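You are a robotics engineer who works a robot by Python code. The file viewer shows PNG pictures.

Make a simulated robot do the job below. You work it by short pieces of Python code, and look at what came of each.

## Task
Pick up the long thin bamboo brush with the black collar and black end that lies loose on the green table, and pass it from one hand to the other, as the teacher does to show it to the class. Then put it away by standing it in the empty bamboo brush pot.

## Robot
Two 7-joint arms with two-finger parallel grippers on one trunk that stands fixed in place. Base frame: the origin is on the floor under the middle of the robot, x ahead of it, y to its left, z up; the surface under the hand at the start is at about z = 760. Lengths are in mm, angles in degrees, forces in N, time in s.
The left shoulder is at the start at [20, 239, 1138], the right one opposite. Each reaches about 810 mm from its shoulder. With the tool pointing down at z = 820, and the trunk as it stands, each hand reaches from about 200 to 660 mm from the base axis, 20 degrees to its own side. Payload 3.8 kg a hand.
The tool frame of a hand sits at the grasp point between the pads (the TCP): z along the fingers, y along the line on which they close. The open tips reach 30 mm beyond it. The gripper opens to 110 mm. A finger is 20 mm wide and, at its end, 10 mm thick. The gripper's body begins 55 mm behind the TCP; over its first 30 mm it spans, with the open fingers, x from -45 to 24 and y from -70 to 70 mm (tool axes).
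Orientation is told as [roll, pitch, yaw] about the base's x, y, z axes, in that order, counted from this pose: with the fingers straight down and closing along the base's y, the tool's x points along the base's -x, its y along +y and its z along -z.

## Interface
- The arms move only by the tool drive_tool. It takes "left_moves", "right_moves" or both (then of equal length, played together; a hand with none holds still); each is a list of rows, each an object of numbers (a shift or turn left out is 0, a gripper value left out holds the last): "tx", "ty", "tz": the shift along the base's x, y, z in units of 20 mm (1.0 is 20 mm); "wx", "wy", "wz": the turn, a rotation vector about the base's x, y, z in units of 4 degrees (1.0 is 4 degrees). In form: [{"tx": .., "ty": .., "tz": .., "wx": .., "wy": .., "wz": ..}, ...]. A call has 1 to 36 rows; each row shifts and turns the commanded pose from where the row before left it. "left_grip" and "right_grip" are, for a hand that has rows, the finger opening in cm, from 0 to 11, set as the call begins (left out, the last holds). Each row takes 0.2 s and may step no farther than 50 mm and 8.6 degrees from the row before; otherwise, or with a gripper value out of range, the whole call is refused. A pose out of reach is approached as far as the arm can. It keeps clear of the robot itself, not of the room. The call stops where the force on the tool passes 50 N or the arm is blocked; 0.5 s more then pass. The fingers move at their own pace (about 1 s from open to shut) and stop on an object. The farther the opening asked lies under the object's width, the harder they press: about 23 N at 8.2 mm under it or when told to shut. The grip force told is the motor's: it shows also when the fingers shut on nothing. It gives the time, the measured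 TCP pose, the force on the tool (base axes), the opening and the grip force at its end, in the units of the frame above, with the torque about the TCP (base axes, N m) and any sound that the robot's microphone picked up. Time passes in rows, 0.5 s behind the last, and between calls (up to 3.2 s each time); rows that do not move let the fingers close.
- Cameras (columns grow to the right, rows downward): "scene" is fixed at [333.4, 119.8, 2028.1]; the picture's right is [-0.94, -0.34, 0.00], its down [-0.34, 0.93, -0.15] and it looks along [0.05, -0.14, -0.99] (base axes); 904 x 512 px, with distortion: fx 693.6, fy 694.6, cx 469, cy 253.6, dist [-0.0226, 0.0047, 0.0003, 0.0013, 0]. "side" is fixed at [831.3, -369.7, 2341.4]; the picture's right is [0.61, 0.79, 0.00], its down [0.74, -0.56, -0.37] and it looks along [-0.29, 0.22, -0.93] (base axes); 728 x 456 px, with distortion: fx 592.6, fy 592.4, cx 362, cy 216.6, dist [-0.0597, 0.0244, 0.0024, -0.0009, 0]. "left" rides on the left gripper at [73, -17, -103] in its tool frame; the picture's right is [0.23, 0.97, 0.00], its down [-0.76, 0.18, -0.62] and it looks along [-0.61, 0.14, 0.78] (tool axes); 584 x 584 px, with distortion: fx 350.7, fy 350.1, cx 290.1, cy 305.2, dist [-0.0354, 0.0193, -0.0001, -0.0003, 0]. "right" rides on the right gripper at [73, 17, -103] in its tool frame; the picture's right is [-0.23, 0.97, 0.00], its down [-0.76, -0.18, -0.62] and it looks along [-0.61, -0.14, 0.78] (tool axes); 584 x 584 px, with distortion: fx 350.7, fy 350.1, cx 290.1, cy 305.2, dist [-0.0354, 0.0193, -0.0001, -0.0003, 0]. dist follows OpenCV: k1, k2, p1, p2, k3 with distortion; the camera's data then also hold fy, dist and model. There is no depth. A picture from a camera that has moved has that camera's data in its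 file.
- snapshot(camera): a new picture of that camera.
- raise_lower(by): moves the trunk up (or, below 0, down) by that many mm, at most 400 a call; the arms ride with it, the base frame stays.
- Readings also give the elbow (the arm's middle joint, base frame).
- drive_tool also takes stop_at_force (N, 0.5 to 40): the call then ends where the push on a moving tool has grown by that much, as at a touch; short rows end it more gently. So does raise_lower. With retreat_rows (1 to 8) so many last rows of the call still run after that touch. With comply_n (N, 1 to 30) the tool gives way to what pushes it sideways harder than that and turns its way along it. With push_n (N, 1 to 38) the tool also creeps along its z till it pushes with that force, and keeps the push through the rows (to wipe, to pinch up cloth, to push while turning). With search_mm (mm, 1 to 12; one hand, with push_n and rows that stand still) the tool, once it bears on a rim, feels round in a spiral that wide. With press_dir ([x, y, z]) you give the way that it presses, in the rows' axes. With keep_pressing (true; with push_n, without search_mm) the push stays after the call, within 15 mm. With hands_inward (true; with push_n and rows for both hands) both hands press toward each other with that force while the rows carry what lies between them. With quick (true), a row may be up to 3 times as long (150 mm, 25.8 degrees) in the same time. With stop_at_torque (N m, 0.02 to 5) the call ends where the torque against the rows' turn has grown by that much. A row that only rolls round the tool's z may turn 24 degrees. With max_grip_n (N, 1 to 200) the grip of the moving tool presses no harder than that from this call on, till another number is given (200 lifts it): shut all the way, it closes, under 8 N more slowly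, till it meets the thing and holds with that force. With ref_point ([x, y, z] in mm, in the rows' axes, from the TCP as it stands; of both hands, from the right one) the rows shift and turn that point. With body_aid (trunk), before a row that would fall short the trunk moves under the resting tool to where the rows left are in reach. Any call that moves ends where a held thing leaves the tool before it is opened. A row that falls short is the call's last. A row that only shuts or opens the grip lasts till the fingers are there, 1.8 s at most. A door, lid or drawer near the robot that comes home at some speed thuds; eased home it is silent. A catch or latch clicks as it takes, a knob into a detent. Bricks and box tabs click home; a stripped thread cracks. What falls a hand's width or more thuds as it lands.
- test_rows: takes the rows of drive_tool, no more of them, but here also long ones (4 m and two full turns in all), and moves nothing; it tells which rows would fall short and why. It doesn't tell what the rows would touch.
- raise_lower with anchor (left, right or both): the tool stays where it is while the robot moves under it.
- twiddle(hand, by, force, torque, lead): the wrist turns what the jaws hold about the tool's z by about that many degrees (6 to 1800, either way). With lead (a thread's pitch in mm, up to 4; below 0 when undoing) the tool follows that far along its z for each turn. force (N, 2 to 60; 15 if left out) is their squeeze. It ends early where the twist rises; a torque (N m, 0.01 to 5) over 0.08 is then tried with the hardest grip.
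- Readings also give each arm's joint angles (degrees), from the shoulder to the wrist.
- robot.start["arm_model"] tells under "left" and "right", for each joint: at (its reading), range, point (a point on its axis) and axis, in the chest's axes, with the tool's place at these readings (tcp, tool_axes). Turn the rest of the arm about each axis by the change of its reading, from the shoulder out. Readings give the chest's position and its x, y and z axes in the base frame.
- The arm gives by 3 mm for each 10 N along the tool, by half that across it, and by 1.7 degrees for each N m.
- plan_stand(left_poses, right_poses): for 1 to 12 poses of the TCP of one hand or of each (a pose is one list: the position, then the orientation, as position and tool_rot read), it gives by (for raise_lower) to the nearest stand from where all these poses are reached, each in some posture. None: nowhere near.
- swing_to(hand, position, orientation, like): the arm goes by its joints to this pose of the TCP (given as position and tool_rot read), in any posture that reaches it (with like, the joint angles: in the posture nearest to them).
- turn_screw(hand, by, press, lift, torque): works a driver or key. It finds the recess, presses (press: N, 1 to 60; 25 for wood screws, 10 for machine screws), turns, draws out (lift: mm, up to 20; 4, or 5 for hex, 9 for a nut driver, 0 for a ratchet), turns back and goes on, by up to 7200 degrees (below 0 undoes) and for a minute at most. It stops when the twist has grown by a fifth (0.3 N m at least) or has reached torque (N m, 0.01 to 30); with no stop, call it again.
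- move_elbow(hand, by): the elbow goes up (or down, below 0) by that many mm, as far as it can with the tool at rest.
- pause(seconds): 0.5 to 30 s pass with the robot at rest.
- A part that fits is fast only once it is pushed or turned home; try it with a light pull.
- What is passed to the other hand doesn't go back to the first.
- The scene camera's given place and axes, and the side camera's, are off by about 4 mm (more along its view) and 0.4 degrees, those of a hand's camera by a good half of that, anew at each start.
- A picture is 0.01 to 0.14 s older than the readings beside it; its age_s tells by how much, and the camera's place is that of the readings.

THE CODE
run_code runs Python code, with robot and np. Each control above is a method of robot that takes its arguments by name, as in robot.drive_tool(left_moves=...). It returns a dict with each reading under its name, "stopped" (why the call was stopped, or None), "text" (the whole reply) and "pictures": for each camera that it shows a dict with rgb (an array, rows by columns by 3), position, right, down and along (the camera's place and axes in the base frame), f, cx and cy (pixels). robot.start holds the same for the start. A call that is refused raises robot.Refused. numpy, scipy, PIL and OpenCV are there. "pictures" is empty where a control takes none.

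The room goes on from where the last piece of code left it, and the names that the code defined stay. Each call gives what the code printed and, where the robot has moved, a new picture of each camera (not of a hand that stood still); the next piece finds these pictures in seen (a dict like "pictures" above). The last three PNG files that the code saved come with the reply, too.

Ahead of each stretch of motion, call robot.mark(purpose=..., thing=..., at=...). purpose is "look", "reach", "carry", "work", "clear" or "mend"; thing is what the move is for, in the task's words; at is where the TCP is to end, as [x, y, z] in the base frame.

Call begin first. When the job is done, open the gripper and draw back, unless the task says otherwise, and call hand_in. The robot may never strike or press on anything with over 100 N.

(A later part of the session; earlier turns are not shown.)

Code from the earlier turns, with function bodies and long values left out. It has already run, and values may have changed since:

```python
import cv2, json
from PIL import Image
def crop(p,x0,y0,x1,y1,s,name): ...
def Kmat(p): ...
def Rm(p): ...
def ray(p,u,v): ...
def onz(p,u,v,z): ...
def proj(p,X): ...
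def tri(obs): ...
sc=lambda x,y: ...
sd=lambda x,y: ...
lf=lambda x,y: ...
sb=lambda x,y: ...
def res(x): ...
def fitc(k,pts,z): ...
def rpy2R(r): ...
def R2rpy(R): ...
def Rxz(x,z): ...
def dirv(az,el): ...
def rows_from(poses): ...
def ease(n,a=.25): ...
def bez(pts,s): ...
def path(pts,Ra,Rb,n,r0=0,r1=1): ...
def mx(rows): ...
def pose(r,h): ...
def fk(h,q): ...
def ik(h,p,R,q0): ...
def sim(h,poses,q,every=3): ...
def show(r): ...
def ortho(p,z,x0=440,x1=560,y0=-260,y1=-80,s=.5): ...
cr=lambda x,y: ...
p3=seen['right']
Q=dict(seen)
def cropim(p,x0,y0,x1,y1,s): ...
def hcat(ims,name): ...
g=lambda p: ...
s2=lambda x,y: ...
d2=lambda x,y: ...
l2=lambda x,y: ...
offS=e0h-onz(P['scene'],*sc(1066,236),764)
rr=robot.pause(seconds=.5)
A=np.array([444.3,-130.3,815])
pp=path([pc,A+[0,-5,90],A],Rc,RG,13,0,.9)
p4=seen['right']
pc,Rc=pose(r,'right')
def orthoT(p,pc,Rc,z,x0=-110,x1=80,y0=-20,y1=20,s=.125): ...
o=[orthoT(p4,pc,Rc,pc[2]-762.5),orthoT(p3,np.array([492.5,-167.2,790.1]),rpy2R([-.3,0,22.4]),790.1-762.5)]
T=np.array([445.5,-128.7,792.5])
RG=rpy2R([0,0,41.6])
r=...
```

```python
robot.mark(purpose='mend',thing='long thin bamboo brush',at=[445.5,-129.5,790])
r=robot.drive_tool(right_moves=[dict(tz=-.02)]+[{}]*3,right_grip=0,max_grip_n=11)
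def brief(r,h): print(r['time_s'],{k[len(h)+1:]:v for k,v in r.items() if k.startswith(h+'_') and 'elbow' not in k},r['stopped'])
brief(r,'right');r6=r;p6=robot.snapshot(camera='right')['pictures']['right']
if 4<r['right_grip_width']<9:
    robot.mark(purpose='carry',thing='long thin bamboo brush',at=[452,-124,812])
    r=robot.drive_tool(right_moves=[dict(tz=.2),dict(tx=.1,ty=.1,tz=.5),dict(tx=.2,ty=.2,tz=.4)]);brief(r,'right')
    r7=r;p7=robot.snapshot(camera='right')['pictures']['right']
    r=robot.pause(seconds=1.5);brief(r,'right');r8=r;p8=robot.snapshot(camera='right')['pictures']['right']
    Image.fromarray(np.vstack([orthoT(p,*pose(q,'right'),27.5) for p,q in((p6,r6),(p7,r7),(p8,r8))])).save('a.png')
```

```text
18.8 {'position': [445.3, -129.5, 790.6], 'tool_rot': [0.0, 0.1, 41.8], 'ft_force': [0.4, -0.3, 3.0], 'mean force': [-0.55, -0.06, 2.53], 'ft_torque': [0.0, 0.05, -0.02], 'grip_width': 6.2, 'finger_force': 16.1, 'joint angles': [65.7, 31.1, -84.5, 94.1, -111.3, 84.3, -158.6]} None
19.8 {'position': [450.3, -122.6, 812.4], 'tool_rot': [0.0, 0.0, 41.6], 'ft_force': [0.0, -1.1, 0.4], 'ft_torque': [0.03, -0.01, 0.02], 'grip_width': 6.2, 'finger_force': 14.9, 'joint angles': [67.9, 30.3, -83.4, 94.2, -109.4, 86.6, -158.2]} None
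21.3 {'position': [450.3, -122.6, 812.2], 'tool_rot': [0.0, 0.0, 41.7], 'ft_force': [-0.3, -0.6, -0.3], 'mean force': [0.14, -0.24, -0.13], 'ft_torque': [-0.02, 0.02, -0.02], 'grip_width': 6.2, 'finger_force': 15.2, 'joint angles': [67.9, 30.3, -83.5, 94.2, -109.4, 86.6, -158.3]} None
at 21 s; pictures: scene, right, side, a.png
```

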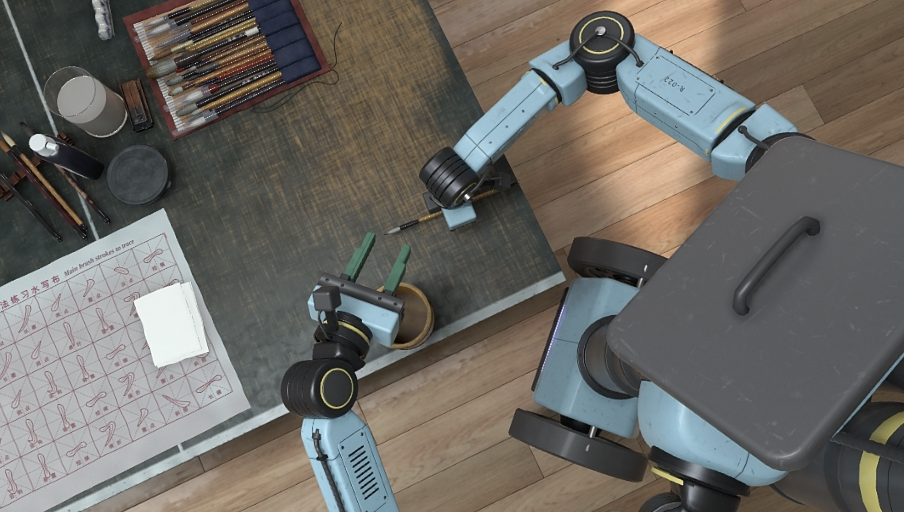

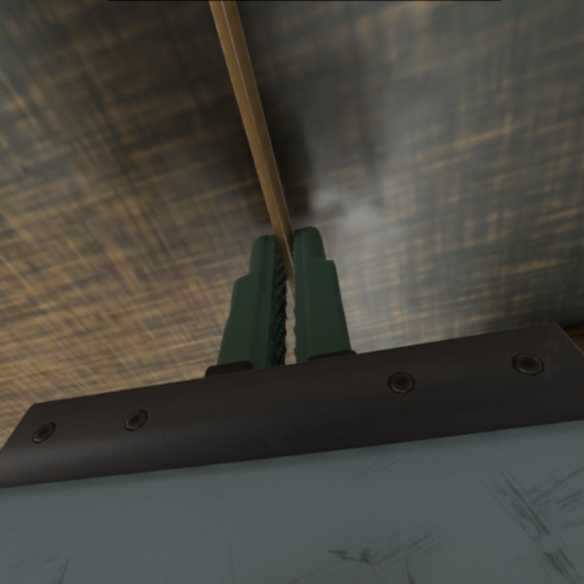

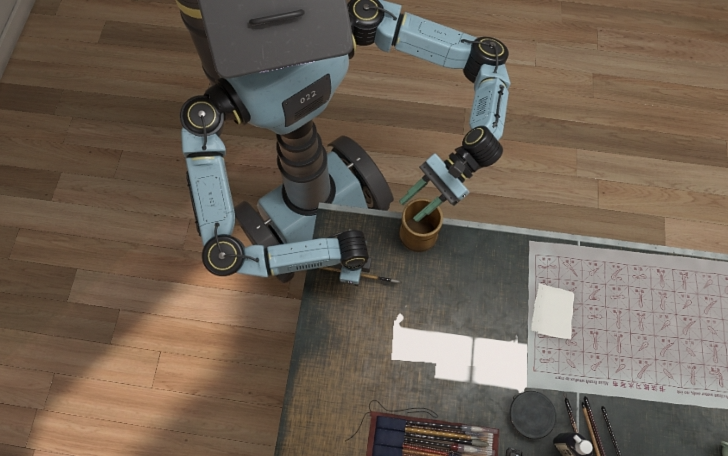

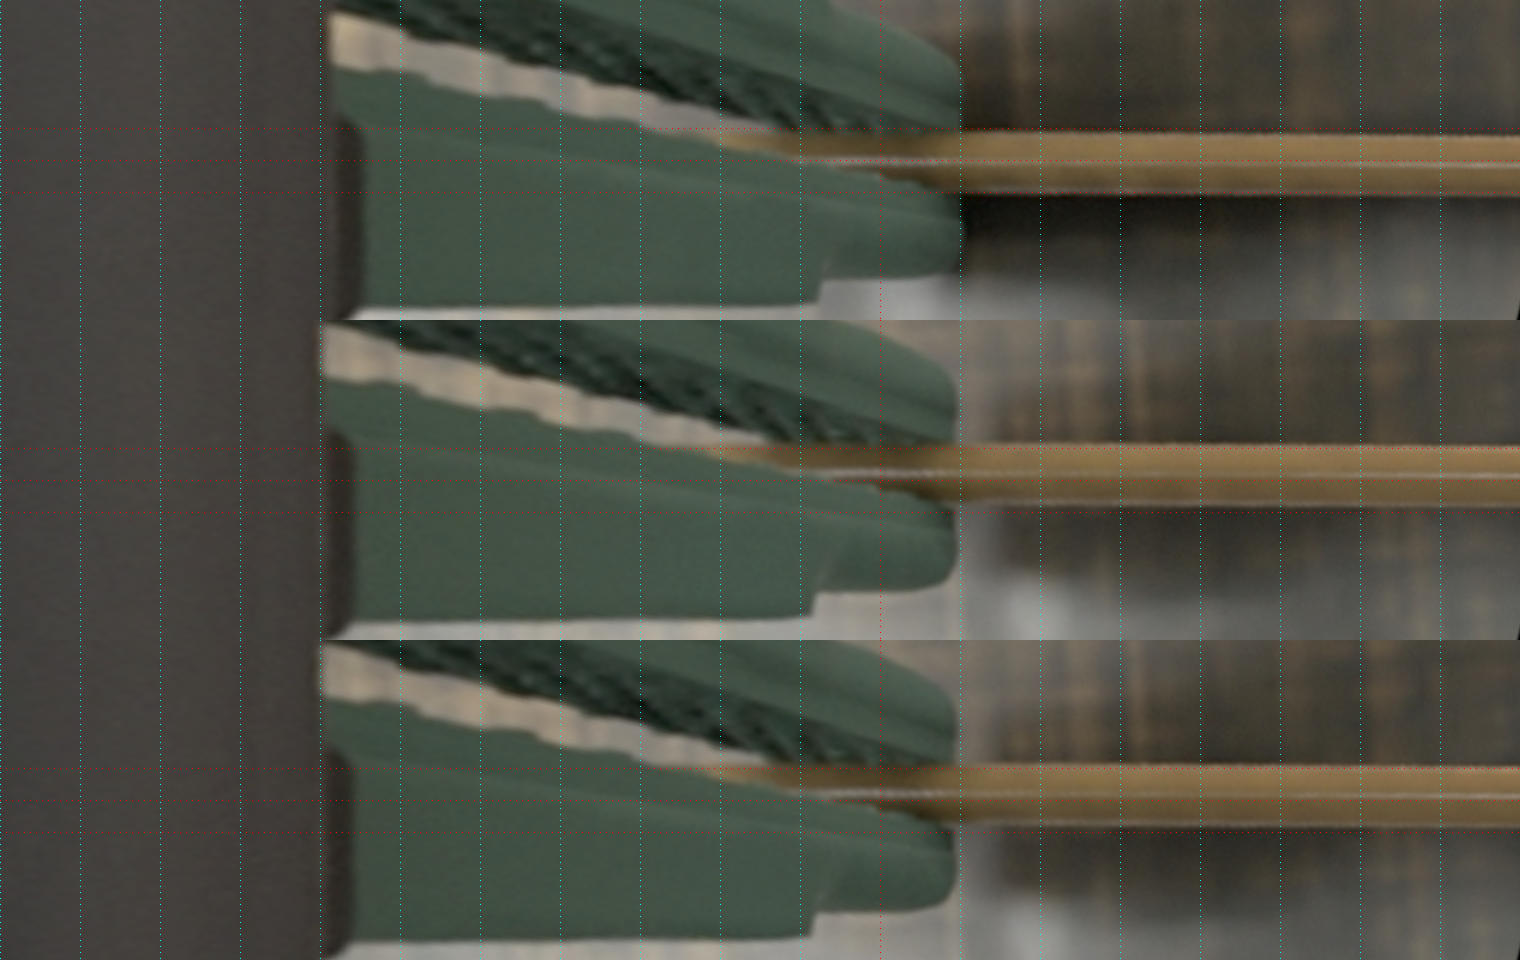

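```python
def edges(p,v):
    im=p['rgb'].astype(float);g=(im[...,0]-im[...,2])
    out=[]
    for vv in range(v-8,v+9):
        c=222+vv*(281-222)/228;x0=int(c)-22;row=g[vv,x0:x0+45];d=np.gradient(cv2.GaussianBlur(row[None],(0,0),.8)[0]);e=[]
        for sgn,sl in((1,slice(4,17)),(-1,slice(29,41))):
            i=np.argmax(sgn*d[sl])+sl.start;a,b,c2=sgn*d[i-1:i+2];e.append(x0+i+.5*(a-c2)/(a-2*b+c2))
        out.append(e)
    o=np.mean(out,0);return np.round([o.mean(),o[1]-o[0]],2)
for p in (p6,p7,p8): print([edges(p,v) for v in (15,70,130,200)])
pc,Rc=pose(r,'right');pL,RL=pose(r,'left');print(RL)
def plan(azR,elR,B,azL,elL,sep=54,n=18):
    z=dirv(azR,elR);RH=Rxz([0,0,-1],z);B=np.array(B,float);HR=B-26*z;u=-RH[:,0];GL=B+sep*u
    RLH=Rxz(u,dirv(azL,elL));AL=GL-65*RLH[:,2]
    ppR=path([pc,pc+[25,10,50],HR],Rc,RH,n,0,1);ppL=path([pL,AL-30*RLH[:,2],AL],RL,RLH,n)
    print('u',u,'oblique',np.degrees(np.arcsin(u@RLH[:,2])),'hands angle',np.degrees(np.arccos(z@RLH[:,2])),HR,GL,AL,mx(rows_from(ppR)),mx(rows_from(ppL)))
    return RH,HR,u,GL,RLH,AL,ppR,ppL
def handpts(p,R,op):
    def box(x,y,z): 
        g=np.meshgrid(*[np.linspace(a,b,max(2,int((b-a)/7)+1)) for a,b in (x,y,z)]);return np.c_[g[0].ravel(),g[1].ravel(),g[2].ravel()]
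    P_=np.vstack([box((-10,10),(op/2,op/2+16),(-55,30)),box((-10,10),(-op/2-16,-op/2),(-55,30)),box((-45,24),(-70,70),(-125,-55)),box((24,100),(-42,42),(-130,-80)),box((-45,45),(-45,45),(-240,-125))])
    return p+P_@R.T
from scipy.spatial import cKDTree
for a in ((45,-40,[530,-90,960],-100,-10),(45,-30,[530,-90,975],-90,-10),(42,-20,[530,-90,990],-85,-15)):
    RH,HR,u,GL,RLH,AL,ppR,ppL=plan(*a)
    hl=handpts(GL,RLH,40);print('clear',cKDTree(handpts(HR,RH,30)).query(hl)[0].min(),'left low',hl[:,2].min())
    sim('right',ppR,r['right_joint angles'],18);sim('left',ppL+[(GL,RLH)],r['left_joint angles'],19)
    print(robot.test_rows(right_moves=rows_from(ppR)+[{}],left_moves=rows_from(ppL+[(GL,RLH)]))['text'])
```

```text
[array([225.77,  25.78]), array([240.26,  23.6 ]), array([256.28,  21.63]), array([274.83,  19.25])]
[array([225.66,  25.93]), array([240.01,  23.56]), array([256.28,  22.14]), array([274.75,  19.21])]
[array([225.39,  25.98]), array([239.86,  23.62]), array([256.09,  22.  ]), array([274.65,  19.16])]
[[ 0.04 -1.   -0.01]
 [-0.39 -0.   -0.92]
 [ 0.92  0.04 -0.39]]
u [0.45 0.45 0.77] oblique -40.659599777331145 hands angle 120.4213240618027 [ 515.92 -104.08  976.71] [ 554.54  -65.46 1001.37] [ 565.66   -2.42 1012.65] (np.float64(15.945975601902557), np.float64(3.7112441231553017)) (np.float64(15.224305436776273), np.float64(2.1273172346932965))
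clear 17.043376346225244 left low 938.6825745429848
0 [  68.   30.  -84.   94. -109.   87. -158.] 0.0 [ 292. -375. 1030.]
18 [  66.   46.  -67.  112. -119.   53. -160.] 0.0 [ 247. -451. 1050.]
0 [ 81.  39. -69.  92. 129. -55. 134.] 0.0 [ 286.  419. 1107.]
19 [ 71.  10. -68.  48. 142. -66. 125.] 0.0 [ 327.  266. 1043.]
every row is in reach
u [0.35 0.35 0.87] oblique -29.90516289258415 hands angle 121.08071112715078 [ 514.08 -105.92  988.  ] [ 549.09  -70.91 1021.77] [ 549.09   -6.9  1033.05] (np.float64(17.135287861460313), np.float64(4.450536618194185)) (np.float64(11.884291871779771), np.float64(1.888665058985239))
clear 20.49827767078881 left low 962.7368106903325
0 [  68.   30.  -84.   94. -109.   87. -158.] 0.0 [ 292. -375. 1030.]
18 [  62.   49.  -65.  115. -126.   43. -157.] 0.0 [ 229. -465. 1039.]
0 [ 81.  39. -69.  92. 129. -55. 134.] 0.0 [ 286.  419. 1107.]
19 [ 70.  17. -69.  67. 137. -48. 131.] 0.0 [ 319.  306. 1038.]
every row is in reach
u [0.25 0.23 0.94] oblique -26.233450915864413 hands angle 117.2407345594697 [ 511.84 -106.35  998.89] [ 543.73  -77.64 1040.74] [ 538.25  -15.1  1057.57] (np.float64(18.302442708143303), np.float64(5.185226728157827)) (np.float64(8.99061867415604), np.float64(1.464034730775207))
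clear 21.885534139099203 left low 992.9864419080318
0 [  68.   30.  -84.   94. -109.   87. -158.] 0.0 [ 292. -375. 1030.]
18 [  55.   50.  -62.  119. -141.   36. -146.] 0.0 [ 213. -470. 1021.]
0 [ 81.  39. -69.  92. 129. -55. 134.] 0.0 [ 286.  419. 1107.]
19 [ 75.  20. -73.  75. 129. -39. 139.] 0.0 [ 322.  321. 1063.]
every row is in reach
at 21 s; pictures: scene, side
```

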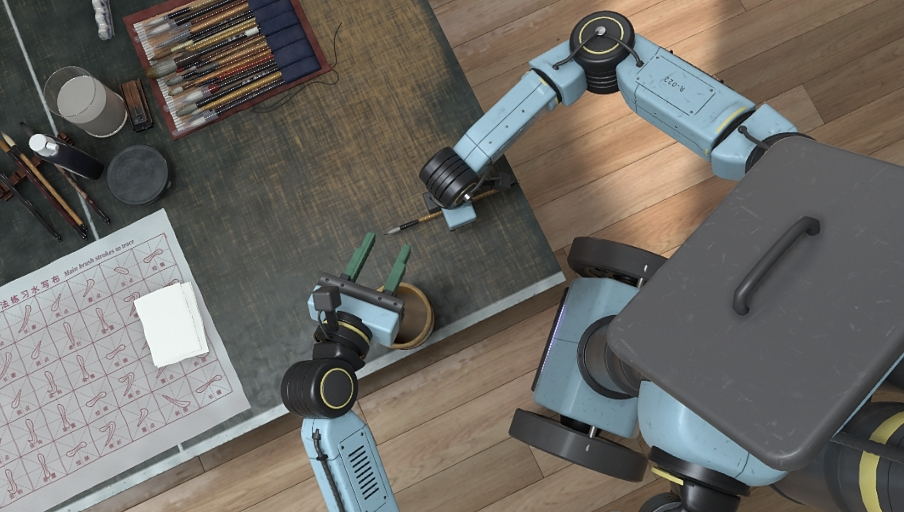

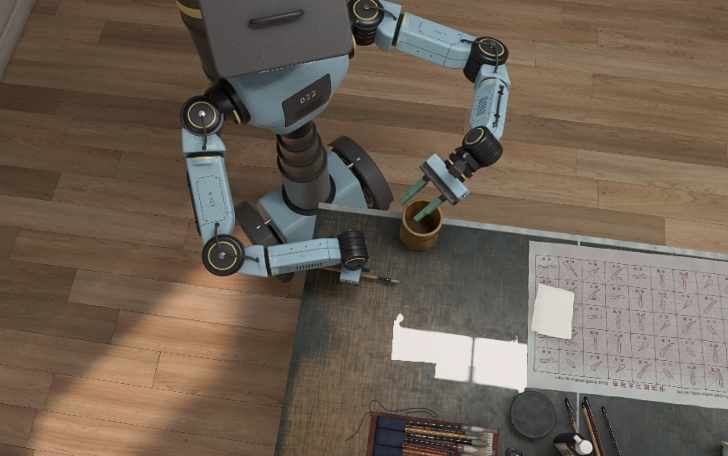

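```python
RH,HR,u,GL,RLH,AL,ppR,ppL=plan(42,-22,[528,-70,992],-88,-15,n=20)
print(min(np.linalg.norm(np.array([a+Ra@[x,0,26] for x in np.linspace(130,-140,30)])[:,None]-handpts(b,Rb,40)[None],axis=2).min() for (a,Ra),(b,Rb) in zip(ppR,ppL)))
t=robot.test_rows(right_moves=rows_from(ppR)+[{}],left_moves=rows_from(ppL+[(GL,RLH)]))['text'];print(t)
if t.startswith('every'):
    robot.mark(purpose='carry',thing='long thin bamboo brush',at=[float(v) for v in HR])
    r=robot.drive_tool(right_moves=rows_from(ppR),left_moves=rows_from(ppL));show(r)
    p9=robot.snapshot(camera='right')['pictures']['right'];print([edges(p9,v) for v in (15,70,130,200)])
```

```text
u [0.28 0.25 0.93] oblique -28.200633684204277 hands angle 118.601795318643 [ 510.09  -86.13 1001.74] [ 543.03  -56.46 1042.07] [ 540.84    6.28 1058.89] (np.float64(17.08777493616191), np.float64(4.533372146520388)) (np.float64(7.650413435065123), np.float64(1.2968156426152446))
16.214099820152565
every row is in reach
time_s: 25.5
left_position: [539.6, 7.8, 1059.3]
left_tool_rot: [50.5, 65.8, 145.4]
left_ft_force: [-0.5, 0.0, 0.1]
left_ft_torque: [0.02, 0.01, -0.02]
left_grip_width: 40.0
left_finger_force: 0.1
left_joint angles: [73.6, 30.2, -68.2, 78.9, 133.6, -49.6, 136.7]
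left_elbow: [303.6, 376.5, 1065.1]
right_position: [510.2, -87.7, 1002.1]
right_tool_rot: [-0.2, -68.3, 42.1]
right_ft_force: [0.4, -0.5, 0.2]
right_ft_torque: [-0.01, 0.0, -0.01]
right_grip_width: 6.2
right_finger_force: 15.5
right_joint angles: [57.6, 47.3, -63.2, 118.9, -142.0, 40.0, -144.1]
right_elbow: [225.2, -457.1, 1020.6]
left joints allow a turn about the tool's z of: [320.0, -50.0]
right joints allow a turn about the tool's z of: [270.0, -70.0]
trunk travel left (down, up): [-234.0, 336.0]
chest position: [-1.5, -0.6, 1137.5]
chest axes: [[1.0, 0.0, 0.0001], [0.0, 1.0, 0.0], [-0.0001, 0.0, 1.0]]
[array([225.12,  25.09]), array([239.91,  22.79]), array([255.72,  20.13]), array([273.91,  16.75])]
at 26 s; pictures: scene, right, left, side
```

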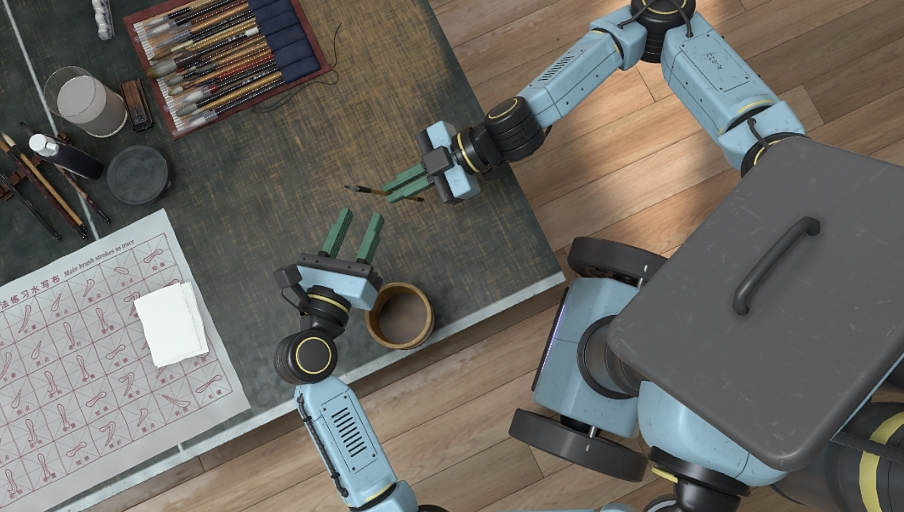

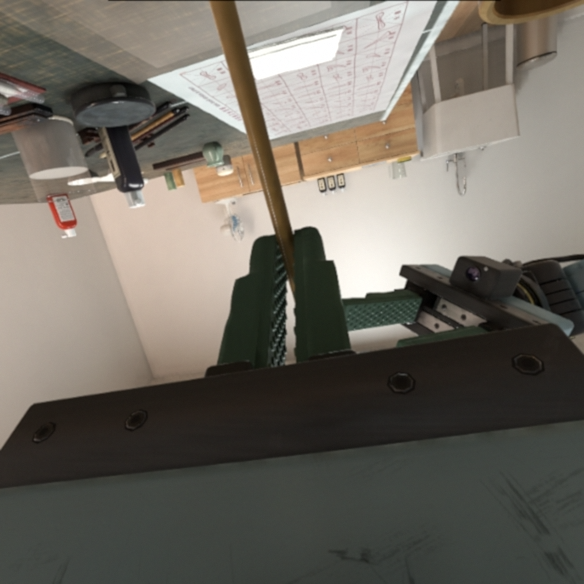

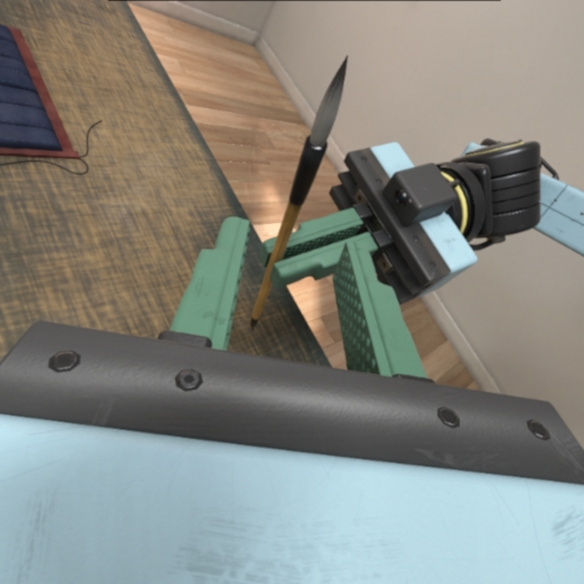

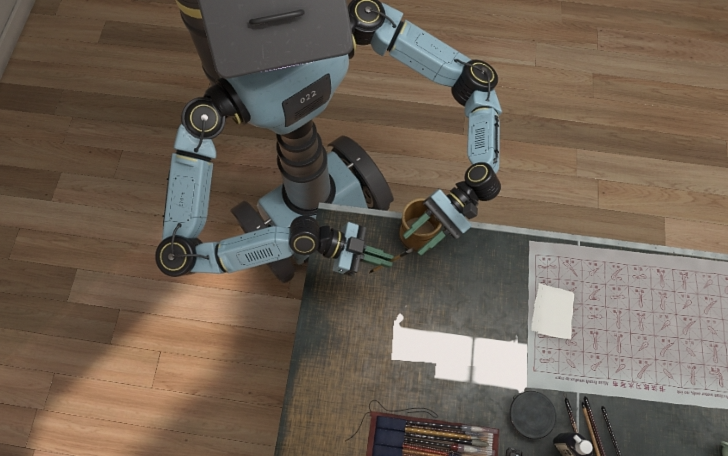

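```python
H1=dict(seen);pc,Rc=pose(r,'right');pL,RL=pose(r,'left');pl=H1['left']
im=cropim(pl,200,40,400,360,4);from PIL import ImageDraw
d=ImageDraw.Draw(im)
def dot(uv,c,x0=200,y0=40,s=4):
    x,y=(uv[0]+.5-x0)*s,(uv[1]+.5-y0)*s;d.ellipse((x-3,y-3,x+3,y+3),fill=c)
for x in (-134,-102,-66,-54,0,100,128):
    X=pc+Rc@[x,0,26];dot(proj(pl,X)[0],'red');print(x,RL.T@(X-pL),proj(H1['scene'],X-offS))
for y in(-20,20):
    for x in(-10,10):dot(proj(pl,pL+RL@[x,y,30])[0],'blue')
for y in(-3.1,3.1):
    for x in(-10,10):dot(proj(pl,pc+Rc@[x,y,30])[0],'yellow')
im.save('a.png')
im=cropim(H1['scene'],330,160,440,240,10);d=ImageDraw.Draw(im)
for x in (-134,-102,-66,-54,0,100,128):dot(proj(H1['scene'],pc+Rc@[x,0,26]-offS)[0],'red',330,160,10)
for y in(-20,20):
    for x in(-10,10):dot(proj(H1['scene'],pL+RL@[x,y,30]-offS)[0],'blue',330,160,10)
im.save('b.png')
```

```text
-134 [71.92  0.13 30.48] [[345.71 184.11]]
-102 [43.68 -0.04 45.54] [[357.39 186.22]]
-66 [11.92 -0.22 62.48] [[369.71 188.44]]
-54 [ 1.33 -0.28 68.12] [[373.63 189.15]]
0 [-46.32  -0.56  93.53] [[390.25 192.15]]
100 [-134.55   -1.08  140.59] [[417.21 197.02]]
128 [-159.26   -1.22  153.77] [[423.99 198.24]]
at 26 s; pictures: a.png, b.png
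```

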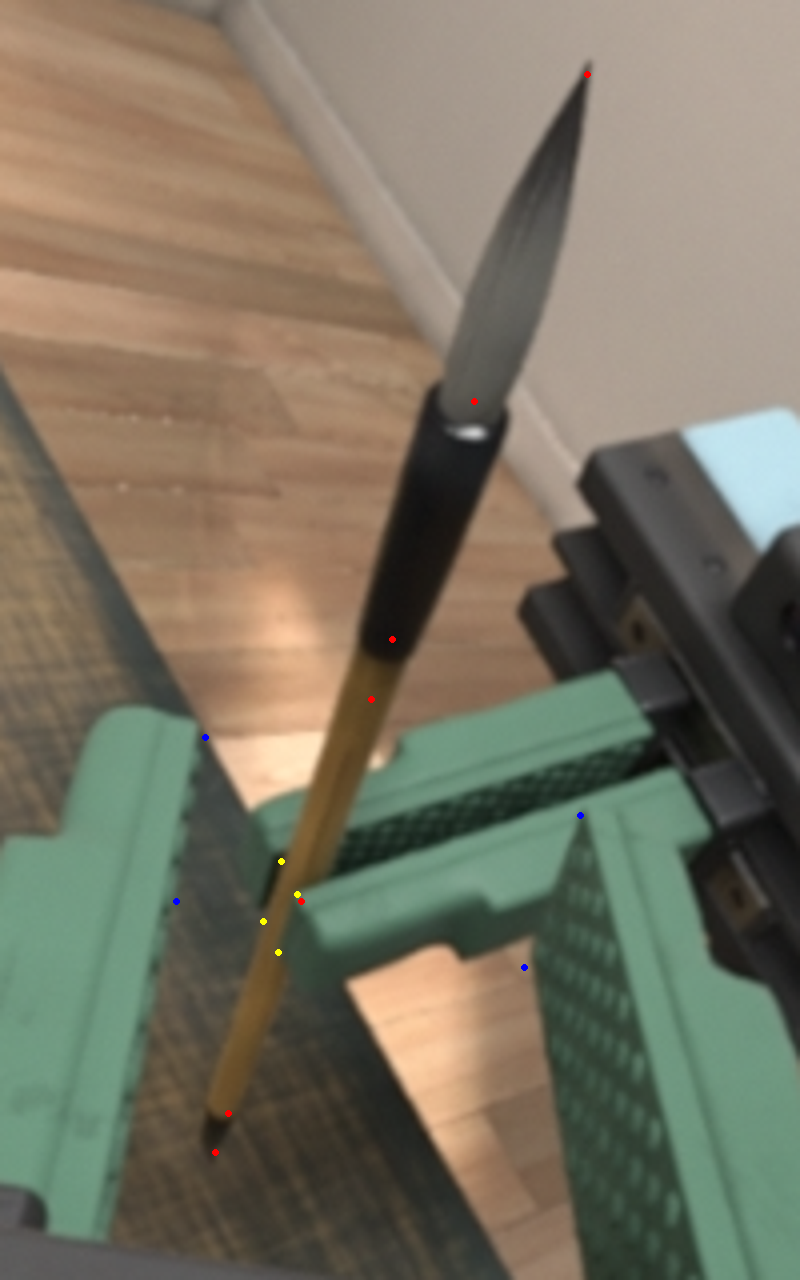

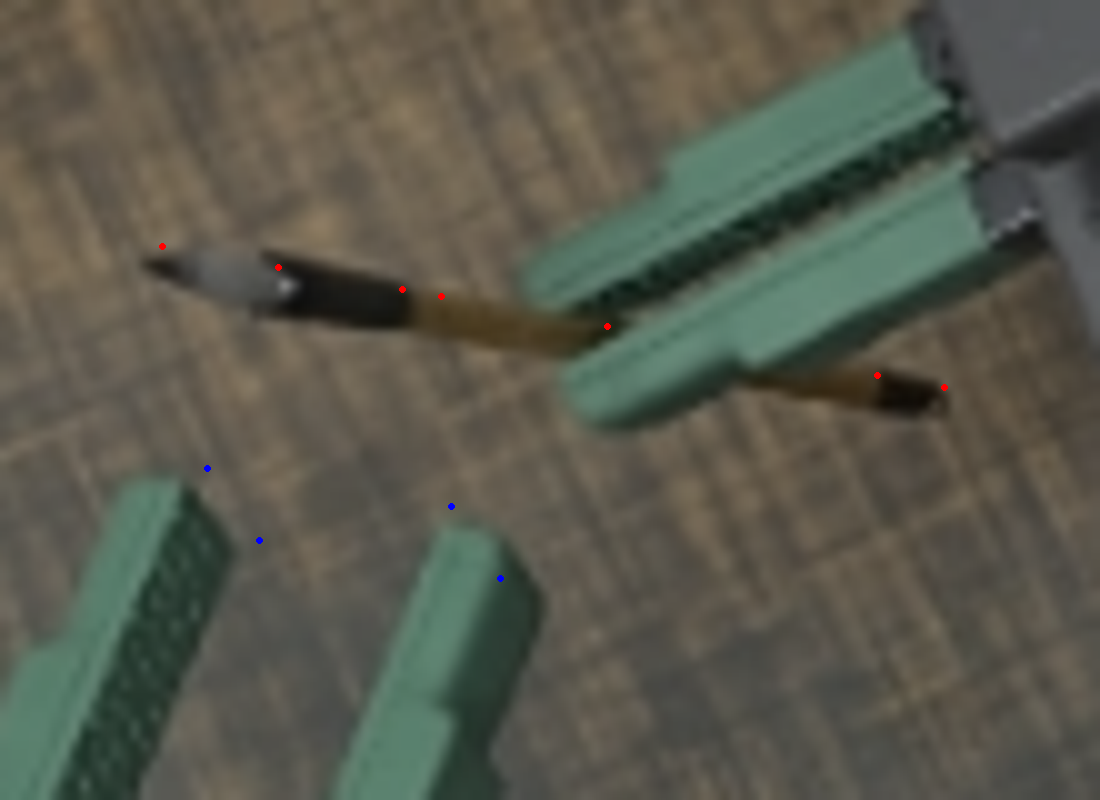

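```python
T=pL+RL@[-1.3,-.7,64]
robot.mark(purpose='reach',thing='long thin bamboo brush',at=[float(v) for v in T])
r=robot.drive_tool(left_moves=rows_from(path([pL,T],RL,RL,6)),left_grip=2.8);brief(r,'left');brief(r,'right')
pc,Rc=pose(r,'right');pL,RL=pose(r,'left')
for x in (-134,-66,-51,0,128): print(x,RL.T@(pc+Rc@[x,0,26]-pL))
pl=robot.snapshot(camera='left')['pictures']['left']
im=cropim(pl,200,120,400,400,4);d=ImageDraw.Draw(im)
for x in (-102,-66,-51,0): dot(proj(pl,pc+Rc@[x,0,26])[0],'red',200,120)
w=r['left_grip_width']/2
for y in(-w,0,w):
    for z in(0,30):dot(proj(pl,pL+RL@[10,y,z])[0],'blue',200,120)
im.save('a.png')
```

```text
27.1 {'position': [543.9, -55.0, 1041.2], 'tool_rot': [50.5, 65.8, 145.4], 'ft_force': [0.3, 0.9, -0.1], 'ft_torque': [-0.02, -0.02, 0.01], 'grip_width': 27.8, 'finger_force': 0.0, 'joint angles': [74.1, 21.8, -71.5, 74.2, 131.9, -44.8, 136.7]} None
27.1 {'position': [510.2, -87.8, 1001.8], 'tool_rot': [-0.2, -68.3, 42.1], 'ft_force': [0.0, 1.0, -0.2], 'ft_torque': [0.03, 0.02, -0.05], 'grip_width': 6.2, 'finger_force': 15.6, 'joint angles': [57.6, 47.3, -63.2, 118.9, -141.9, 40.1, -144.1]} None
-134 [ 72.11   2.03 -34.81]
-66 [12.11  1.68 -2.82]
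-51 [-1.13  1.61  4.24]
0 [-46.13   1.34  28.24]
128 [-159.07    0.68   88.47]
at 27 s; pictures: scene, left, side, a.png
```

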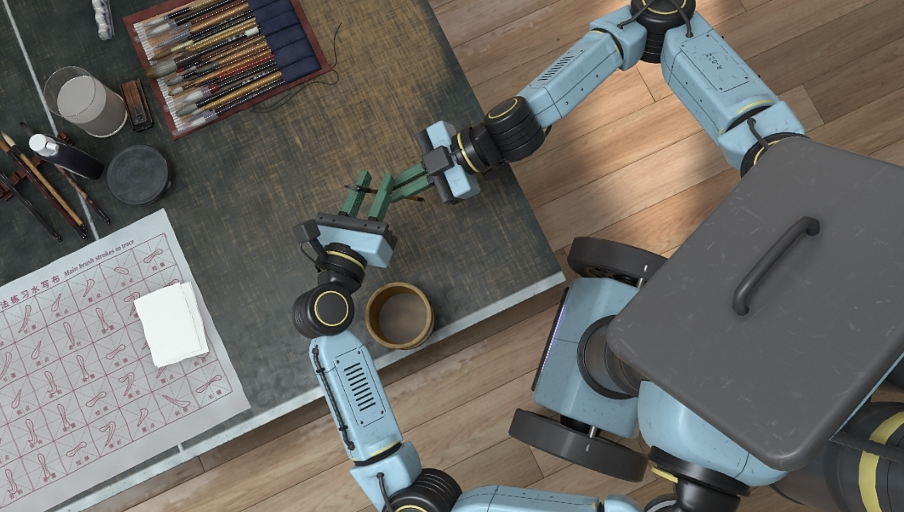

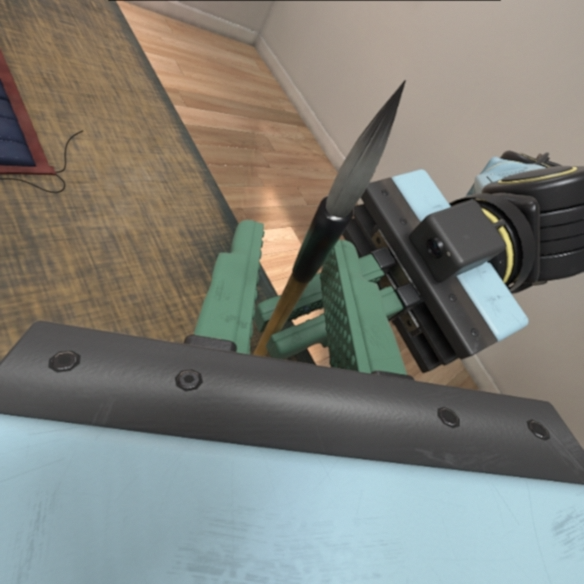

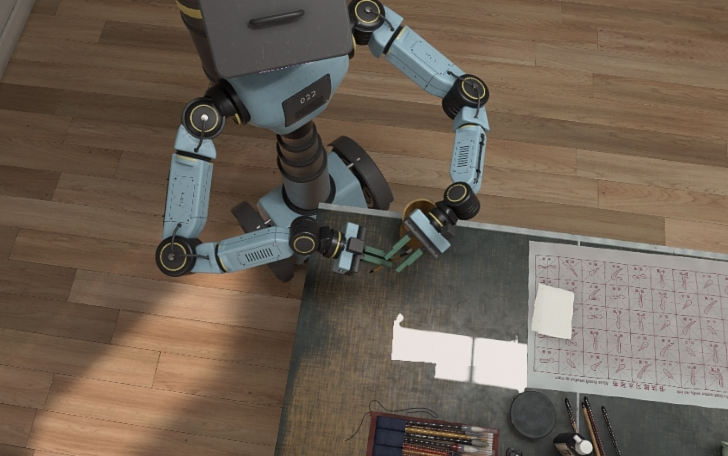

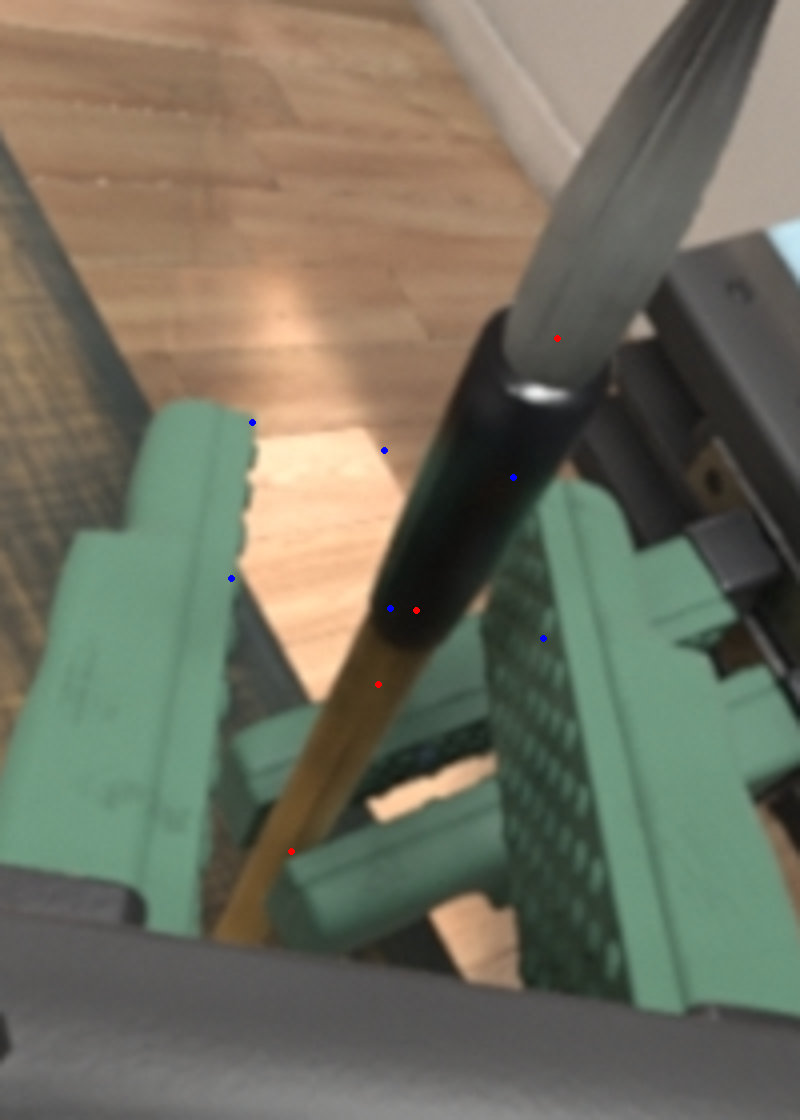

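```python
T=pL+RL@[-1,1.2,0]
robot.mark(purpose='reach',thing='long thin bamboo brush',at=[float(v) for v in T])
r=robot.drive_tool(left_moves=rows_from([(pL,RL),(T,RL)])+[{}]*3,left_grip=0,max_grip_n=18);brief(r,'left');brief(r,'right')
pc,Rc=pose(r,'right');pL,RL=pose(r,'left')
buttL=RL.T@(pc+Rc@[128,0,26]-pL);tipL=RL.T@(pc+Rc@[-135,0,26]-pL);print(buttL,tipL)
```

```text
28.2 {'position': [542.2, -55.0, 1041.3], 'tool_rot': [50.3, 66.1, 144.6], 'ft_force': [0.4, 1.0, 0.5], 'mean force': [0.74, 0.17, 0.4], 'ft_torque': [0.06, -0.1, -0.02], 'grip_width': 6.5, 'finger_force': 18.6, 'joint angles': [74.0, 21.8, -71.3, 74.2, 132.0, -45.3, 136.3]} None
28.2 {'position': [510.1, -87.7, 1001.6], 'tool_rot': [-0.2, -68.3, 42.0], 'ft_force': [-0.7, -0.7, -1.2], 'mean force': [-0.84, 0.22, -0.6], 'ft_torque': [-0.04, 0.02, 0.03], 'grip_width': 6.2, 'finger_force': 15.6, 'joint angles': [57.7, 47.3, -63.3, 118.9, -141.8, 40.1, -144.1]} None
[-158.75   -0.51   88.65] [ 73.25   0.12 -35.22]
at 28 s; pictures: scene, left, side
```

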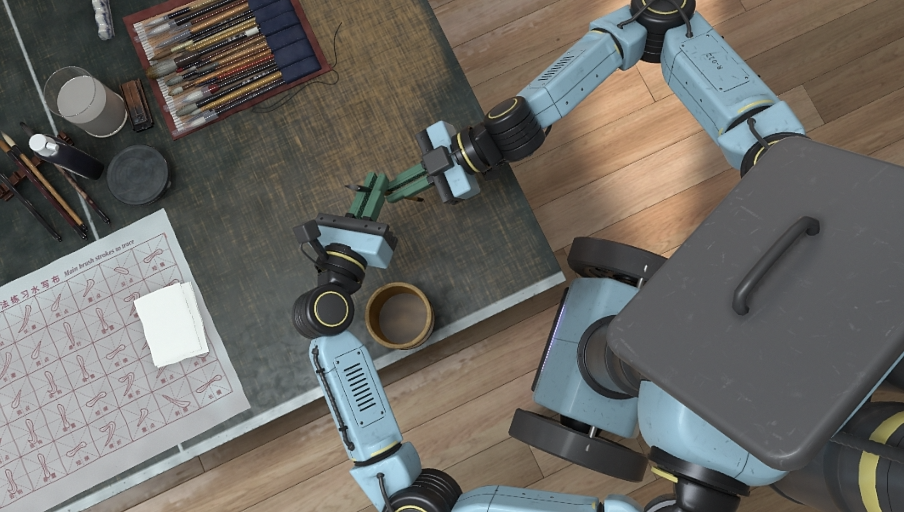

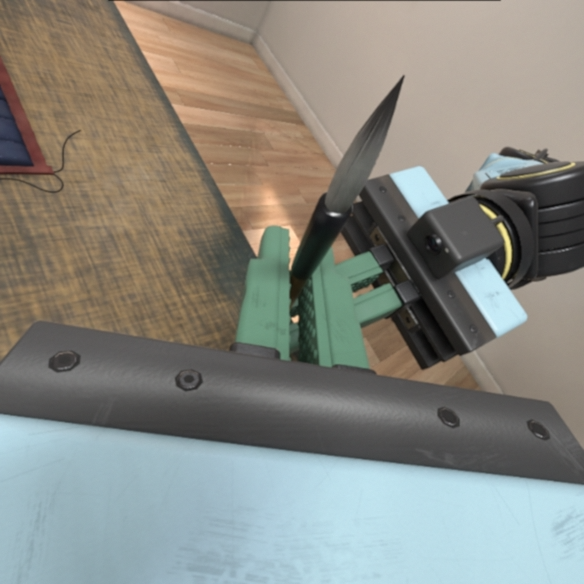

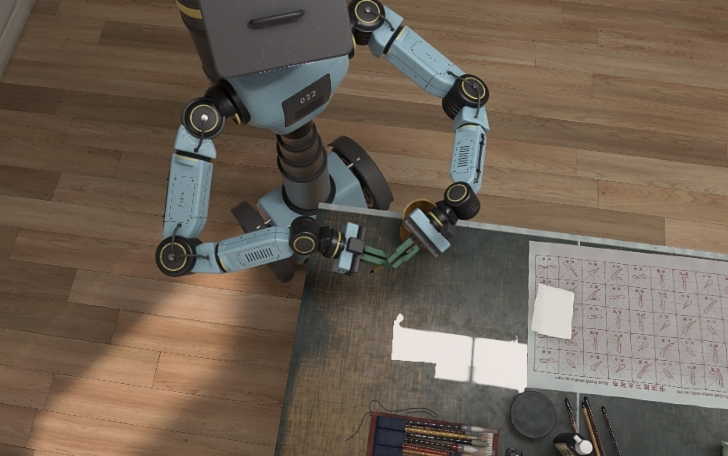

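```python
pl0=seen['left']
E=pc-85*Rc[:,2]+[15,-75,0]
robot.mark(purpose='clear',thing='long thin bamboo brush',at=[float(v) for v in E])
r=robot.drive_tool(right_moves=[{}],right_grip=3.0);brief(r,'right')
if r['right_grip_width']>20:
    r=robot.drive_tool(right_moves=rows_from(path([pc,pc-70*Rc[:,2],E],Rc,Rc,7)))
show(r)
pl1=robot.snapshot(camera='left')['pictures']['left'];hcat([cropim(p,220,50,440,380,3) for p in(pl0,pl1)],'a.png')
```

```text
29.0 {'position': [510.2, -87.8, 1001.7], 'tool_rot': [-0.2, -68.3, 42.0], 'ft_force': [-0.5, 0.7, -0.7], 'mean force': [-0.33, 0.1, -0.5], 'ft_torque': [0.01, 0.01, 0.01], 'grip_width': 30.2, 'finger_force': 0.0, 'joint angles': [57.7, 47.4, -63.3, 118.9, -141.8, 40.1, -144.1]} None
time_s: 30.8
left_position: [541.8, -55.1, 1041.2]
left_tool_rot: [50.5, 66.0, 144.8]
left_ft_force: [0.1, 0.4, -0.4]
left_ft_torque: [-0.02, -0.01, -0.01]
left_grip_width: 6.5
left_finger_force: 18.6
left_joint angles: [73.9, 21.8, -71.3, 74.2, 132.0, -45.3, 136.3]
left_elbow: [317.9, 331.2, 1061.6]
right_position: [468.2, -215.3, 1033.3]
right_tool_rot: [-0.2, -68.2, 42.1]
right_ft_force: [0.2, 0.1, -0.4]
right_ft_torque: [-0.01, 0.02, -0.05]
right_grip_width: 30.2
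right_finger_force: 0.0
right_joint angles: [59.8, 74.4, -63.0, 126.7, -115.5, 26.0, -160.8]
right_elbow: [120.4, -539.7, 1090.1]
right joints allow a turn about the tool's z of: [360.0, -10.0]
trunk travel left (down, up): [-234.0, 336.0]
chest position: [-0.8, 0.6, 1136.6]
chest axes: [[1.0, 0.0, 0.0], [0.0, 1.0, 0.0], [0.0, 0.0, 1.0]]
at 31 s; pictures: scene, right, side, a.png
```

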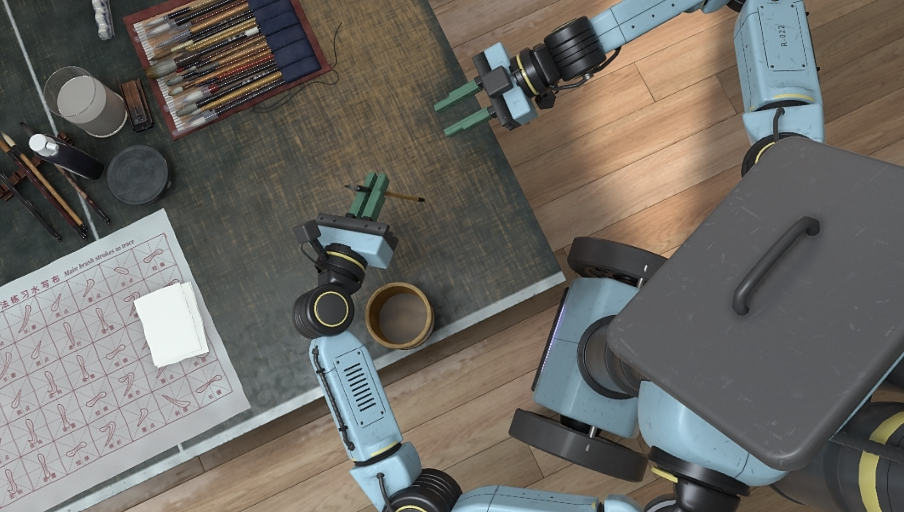

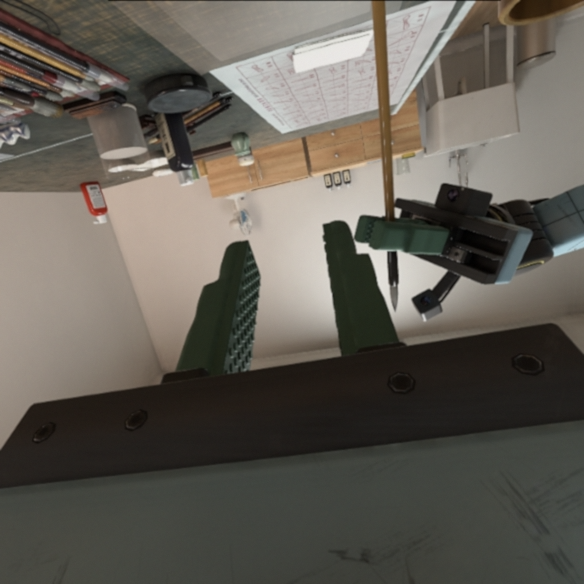

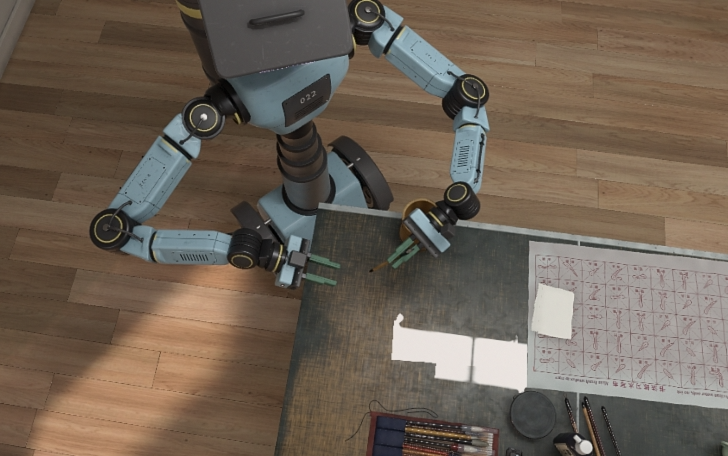

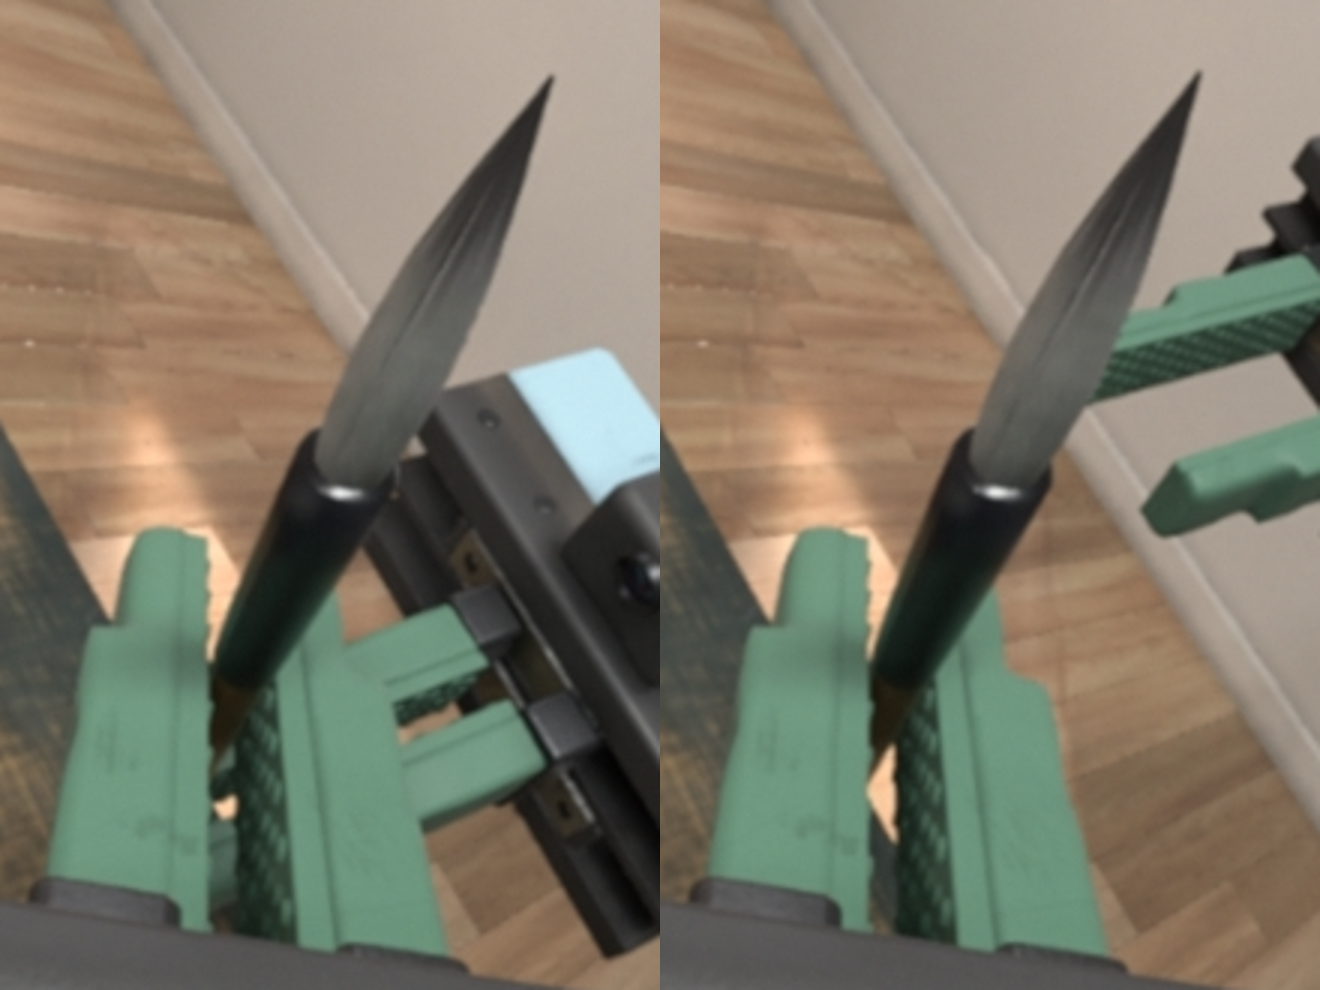

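```python
def ring(c,R,z,n=48): 
    a=np.linspace(0,2*np.pi,n,endpoint=False);return np.c_[c[0]+R*np.cos(a),c[1]+R*np.sin(a),np.full(n,z)]
C=np.array([465.,97.]);ims=[]
for p,box in ((Q['right'],(390,0,584,110)),(seen['right'],(480,0,584,60))):
    im=cropim(p,*box,5);d=ImageDraw.Draw(im)
    for R_ in(54.5,46.9):
        for uv in proj(p,ring(C,R_,891.7)):dot(uv,'red',box[0],box[1],5)
    ims.append(im)
hcat(ims,'a.png')
pL,RL=pose(r,'left');buttL=np.array([-158.7,0,88.7]);ob=np.degrees(np.arctan2(88.65+35.22,158.75+73.25))
def Rlean(lean,az=-80): return Rxz([0,0,1],dirv(az,-(ob+lean)))
def bpath(pts,Ra,Rb,n,**k): return [(p-R@buttL,R) for p,R in path(pts,Ra,Rb,n,**k)]
b0=pL+RL@buttL;ld=dirv(-80,0);print(b0,ob)
b1=np.r_[C,912];b2=np.r_[C,778]-12*ld
pp1=bpath([b0,b0+[-5,40,70],b1+[0,-10,55],b1],RL,Rlean(10),14);pp2=bpath([b1,b2],Rlean(10),Rlean(22),10)
for p,R in pp1+pp2[1:]:
    b=p+R@buttL;print(b,round(np.hypot(*(b[:2]-C))),p)
print(mx(rows_from(pp1)));sim('left',pp1+pp2,r['left_joint angles'],5)
print(robot.test_rows(left_moves=rows_from(pp1+pp2[1:]))['text'])
```

```text
[ 491.72 -103.53  873.27] 28.098757879849472
[ 491.72 -103.53  873.27] 202 [ 541.8  -55.1 1041.2]
[ 491.5  -101.81  876.14] 201 [ 541.    -54.38 1044.53]
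[490.75 -96.   884.36] 195 [ 538.49  -51.55 1054.06]
[489.19 -84.22 896.95] 183 [ 533.98  -44.77 1068.68]
[486.56 -64.91 911.68] 163 [ 527.32  -32.3  1085.83]
[483.39 -41.9  924.09] 140 [ 519.91  -16.45 1100.36]
[479.95 -17.11 933.43] 115 [ 512.19    1.09 1111.43]
[476.46   8.16 939.54] 90 [ 504.37   19.06 1118.86]
[473.1   32.6  942.25] 65 [ 496.65   36.16 1122.49]
[470.08  54.91 941.39] 42 [ 489.24   51.1  1122.14]
[467.6   73.8  936.79] 23 [ 482.35   62.61 1117.65]
[465.9   87.54 928.66] 10 [ 476.41   69.24 1109.24]
[465.18  94.19 920.23] 3 [ 472.56   70.66 1100.36]
[465.01  96.52 914.17] 0 [ 470.51   69.86 1093.93]
[465.  97. 912.] 0 [ 469.88   69.31 1091.62]
[464.94  97.32 908.39] 0 [ 470.     68.63 1087.85]
[464.78  98.27 897.64] 1 [ 470.36   66.61 1076.58]
[464.51  99.77 880.64] 3 [ 470.92   63.44 1058.67]
[464.23 101.34 862.78] 4 [ 471.5    60.14 1039.7 ]
[463.96 102.92 844.91] 6 [ 472.08   56.86 1020.6 ]
[463.68 104.49 827.04] 8 [ 472.65   53.63 1001.36]
[463.4  106.07 809.18] 9 [473.21  50.43 981.98]
[463.14 107.56 792.22] 11 [473.74  47.43 963.47]
[462.97 108.51 781.54] 12 [474.07  45.57 951.74]
[462.92 108.82 778.  ] 12 [474.18  44.95 947.85]
(np.float64(22.74060981348814), np.float64(2.717783846653901))
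0 [ 74.  22. -71.  74. 132. -45. 136.] 0.0 [ 319.  332. 1060.]
5 [ 84.  30. -75.  85. 128. -47. 146.] 0.0 [ 311.  375. 1116.]
10 [ 92.  44. -77.  98. 122. -54. 151.] 0.0 [ 272.  439. 1151.]
15 [ 92.  46. -80. 103. 116. -53. 152.] 0.0 [ 264.  449. 1153.]
20 [ 89.  43. -86. 103. 108. -50. 154.] 0.0 [ 276.  435. 1137.]
25 [ 86.  38. -92. 100. 101. -48. 156.] 0.0 [ 290.  414. 1118.]
every row is in reach
at 31 s; pictures: scene, side, a.png
```

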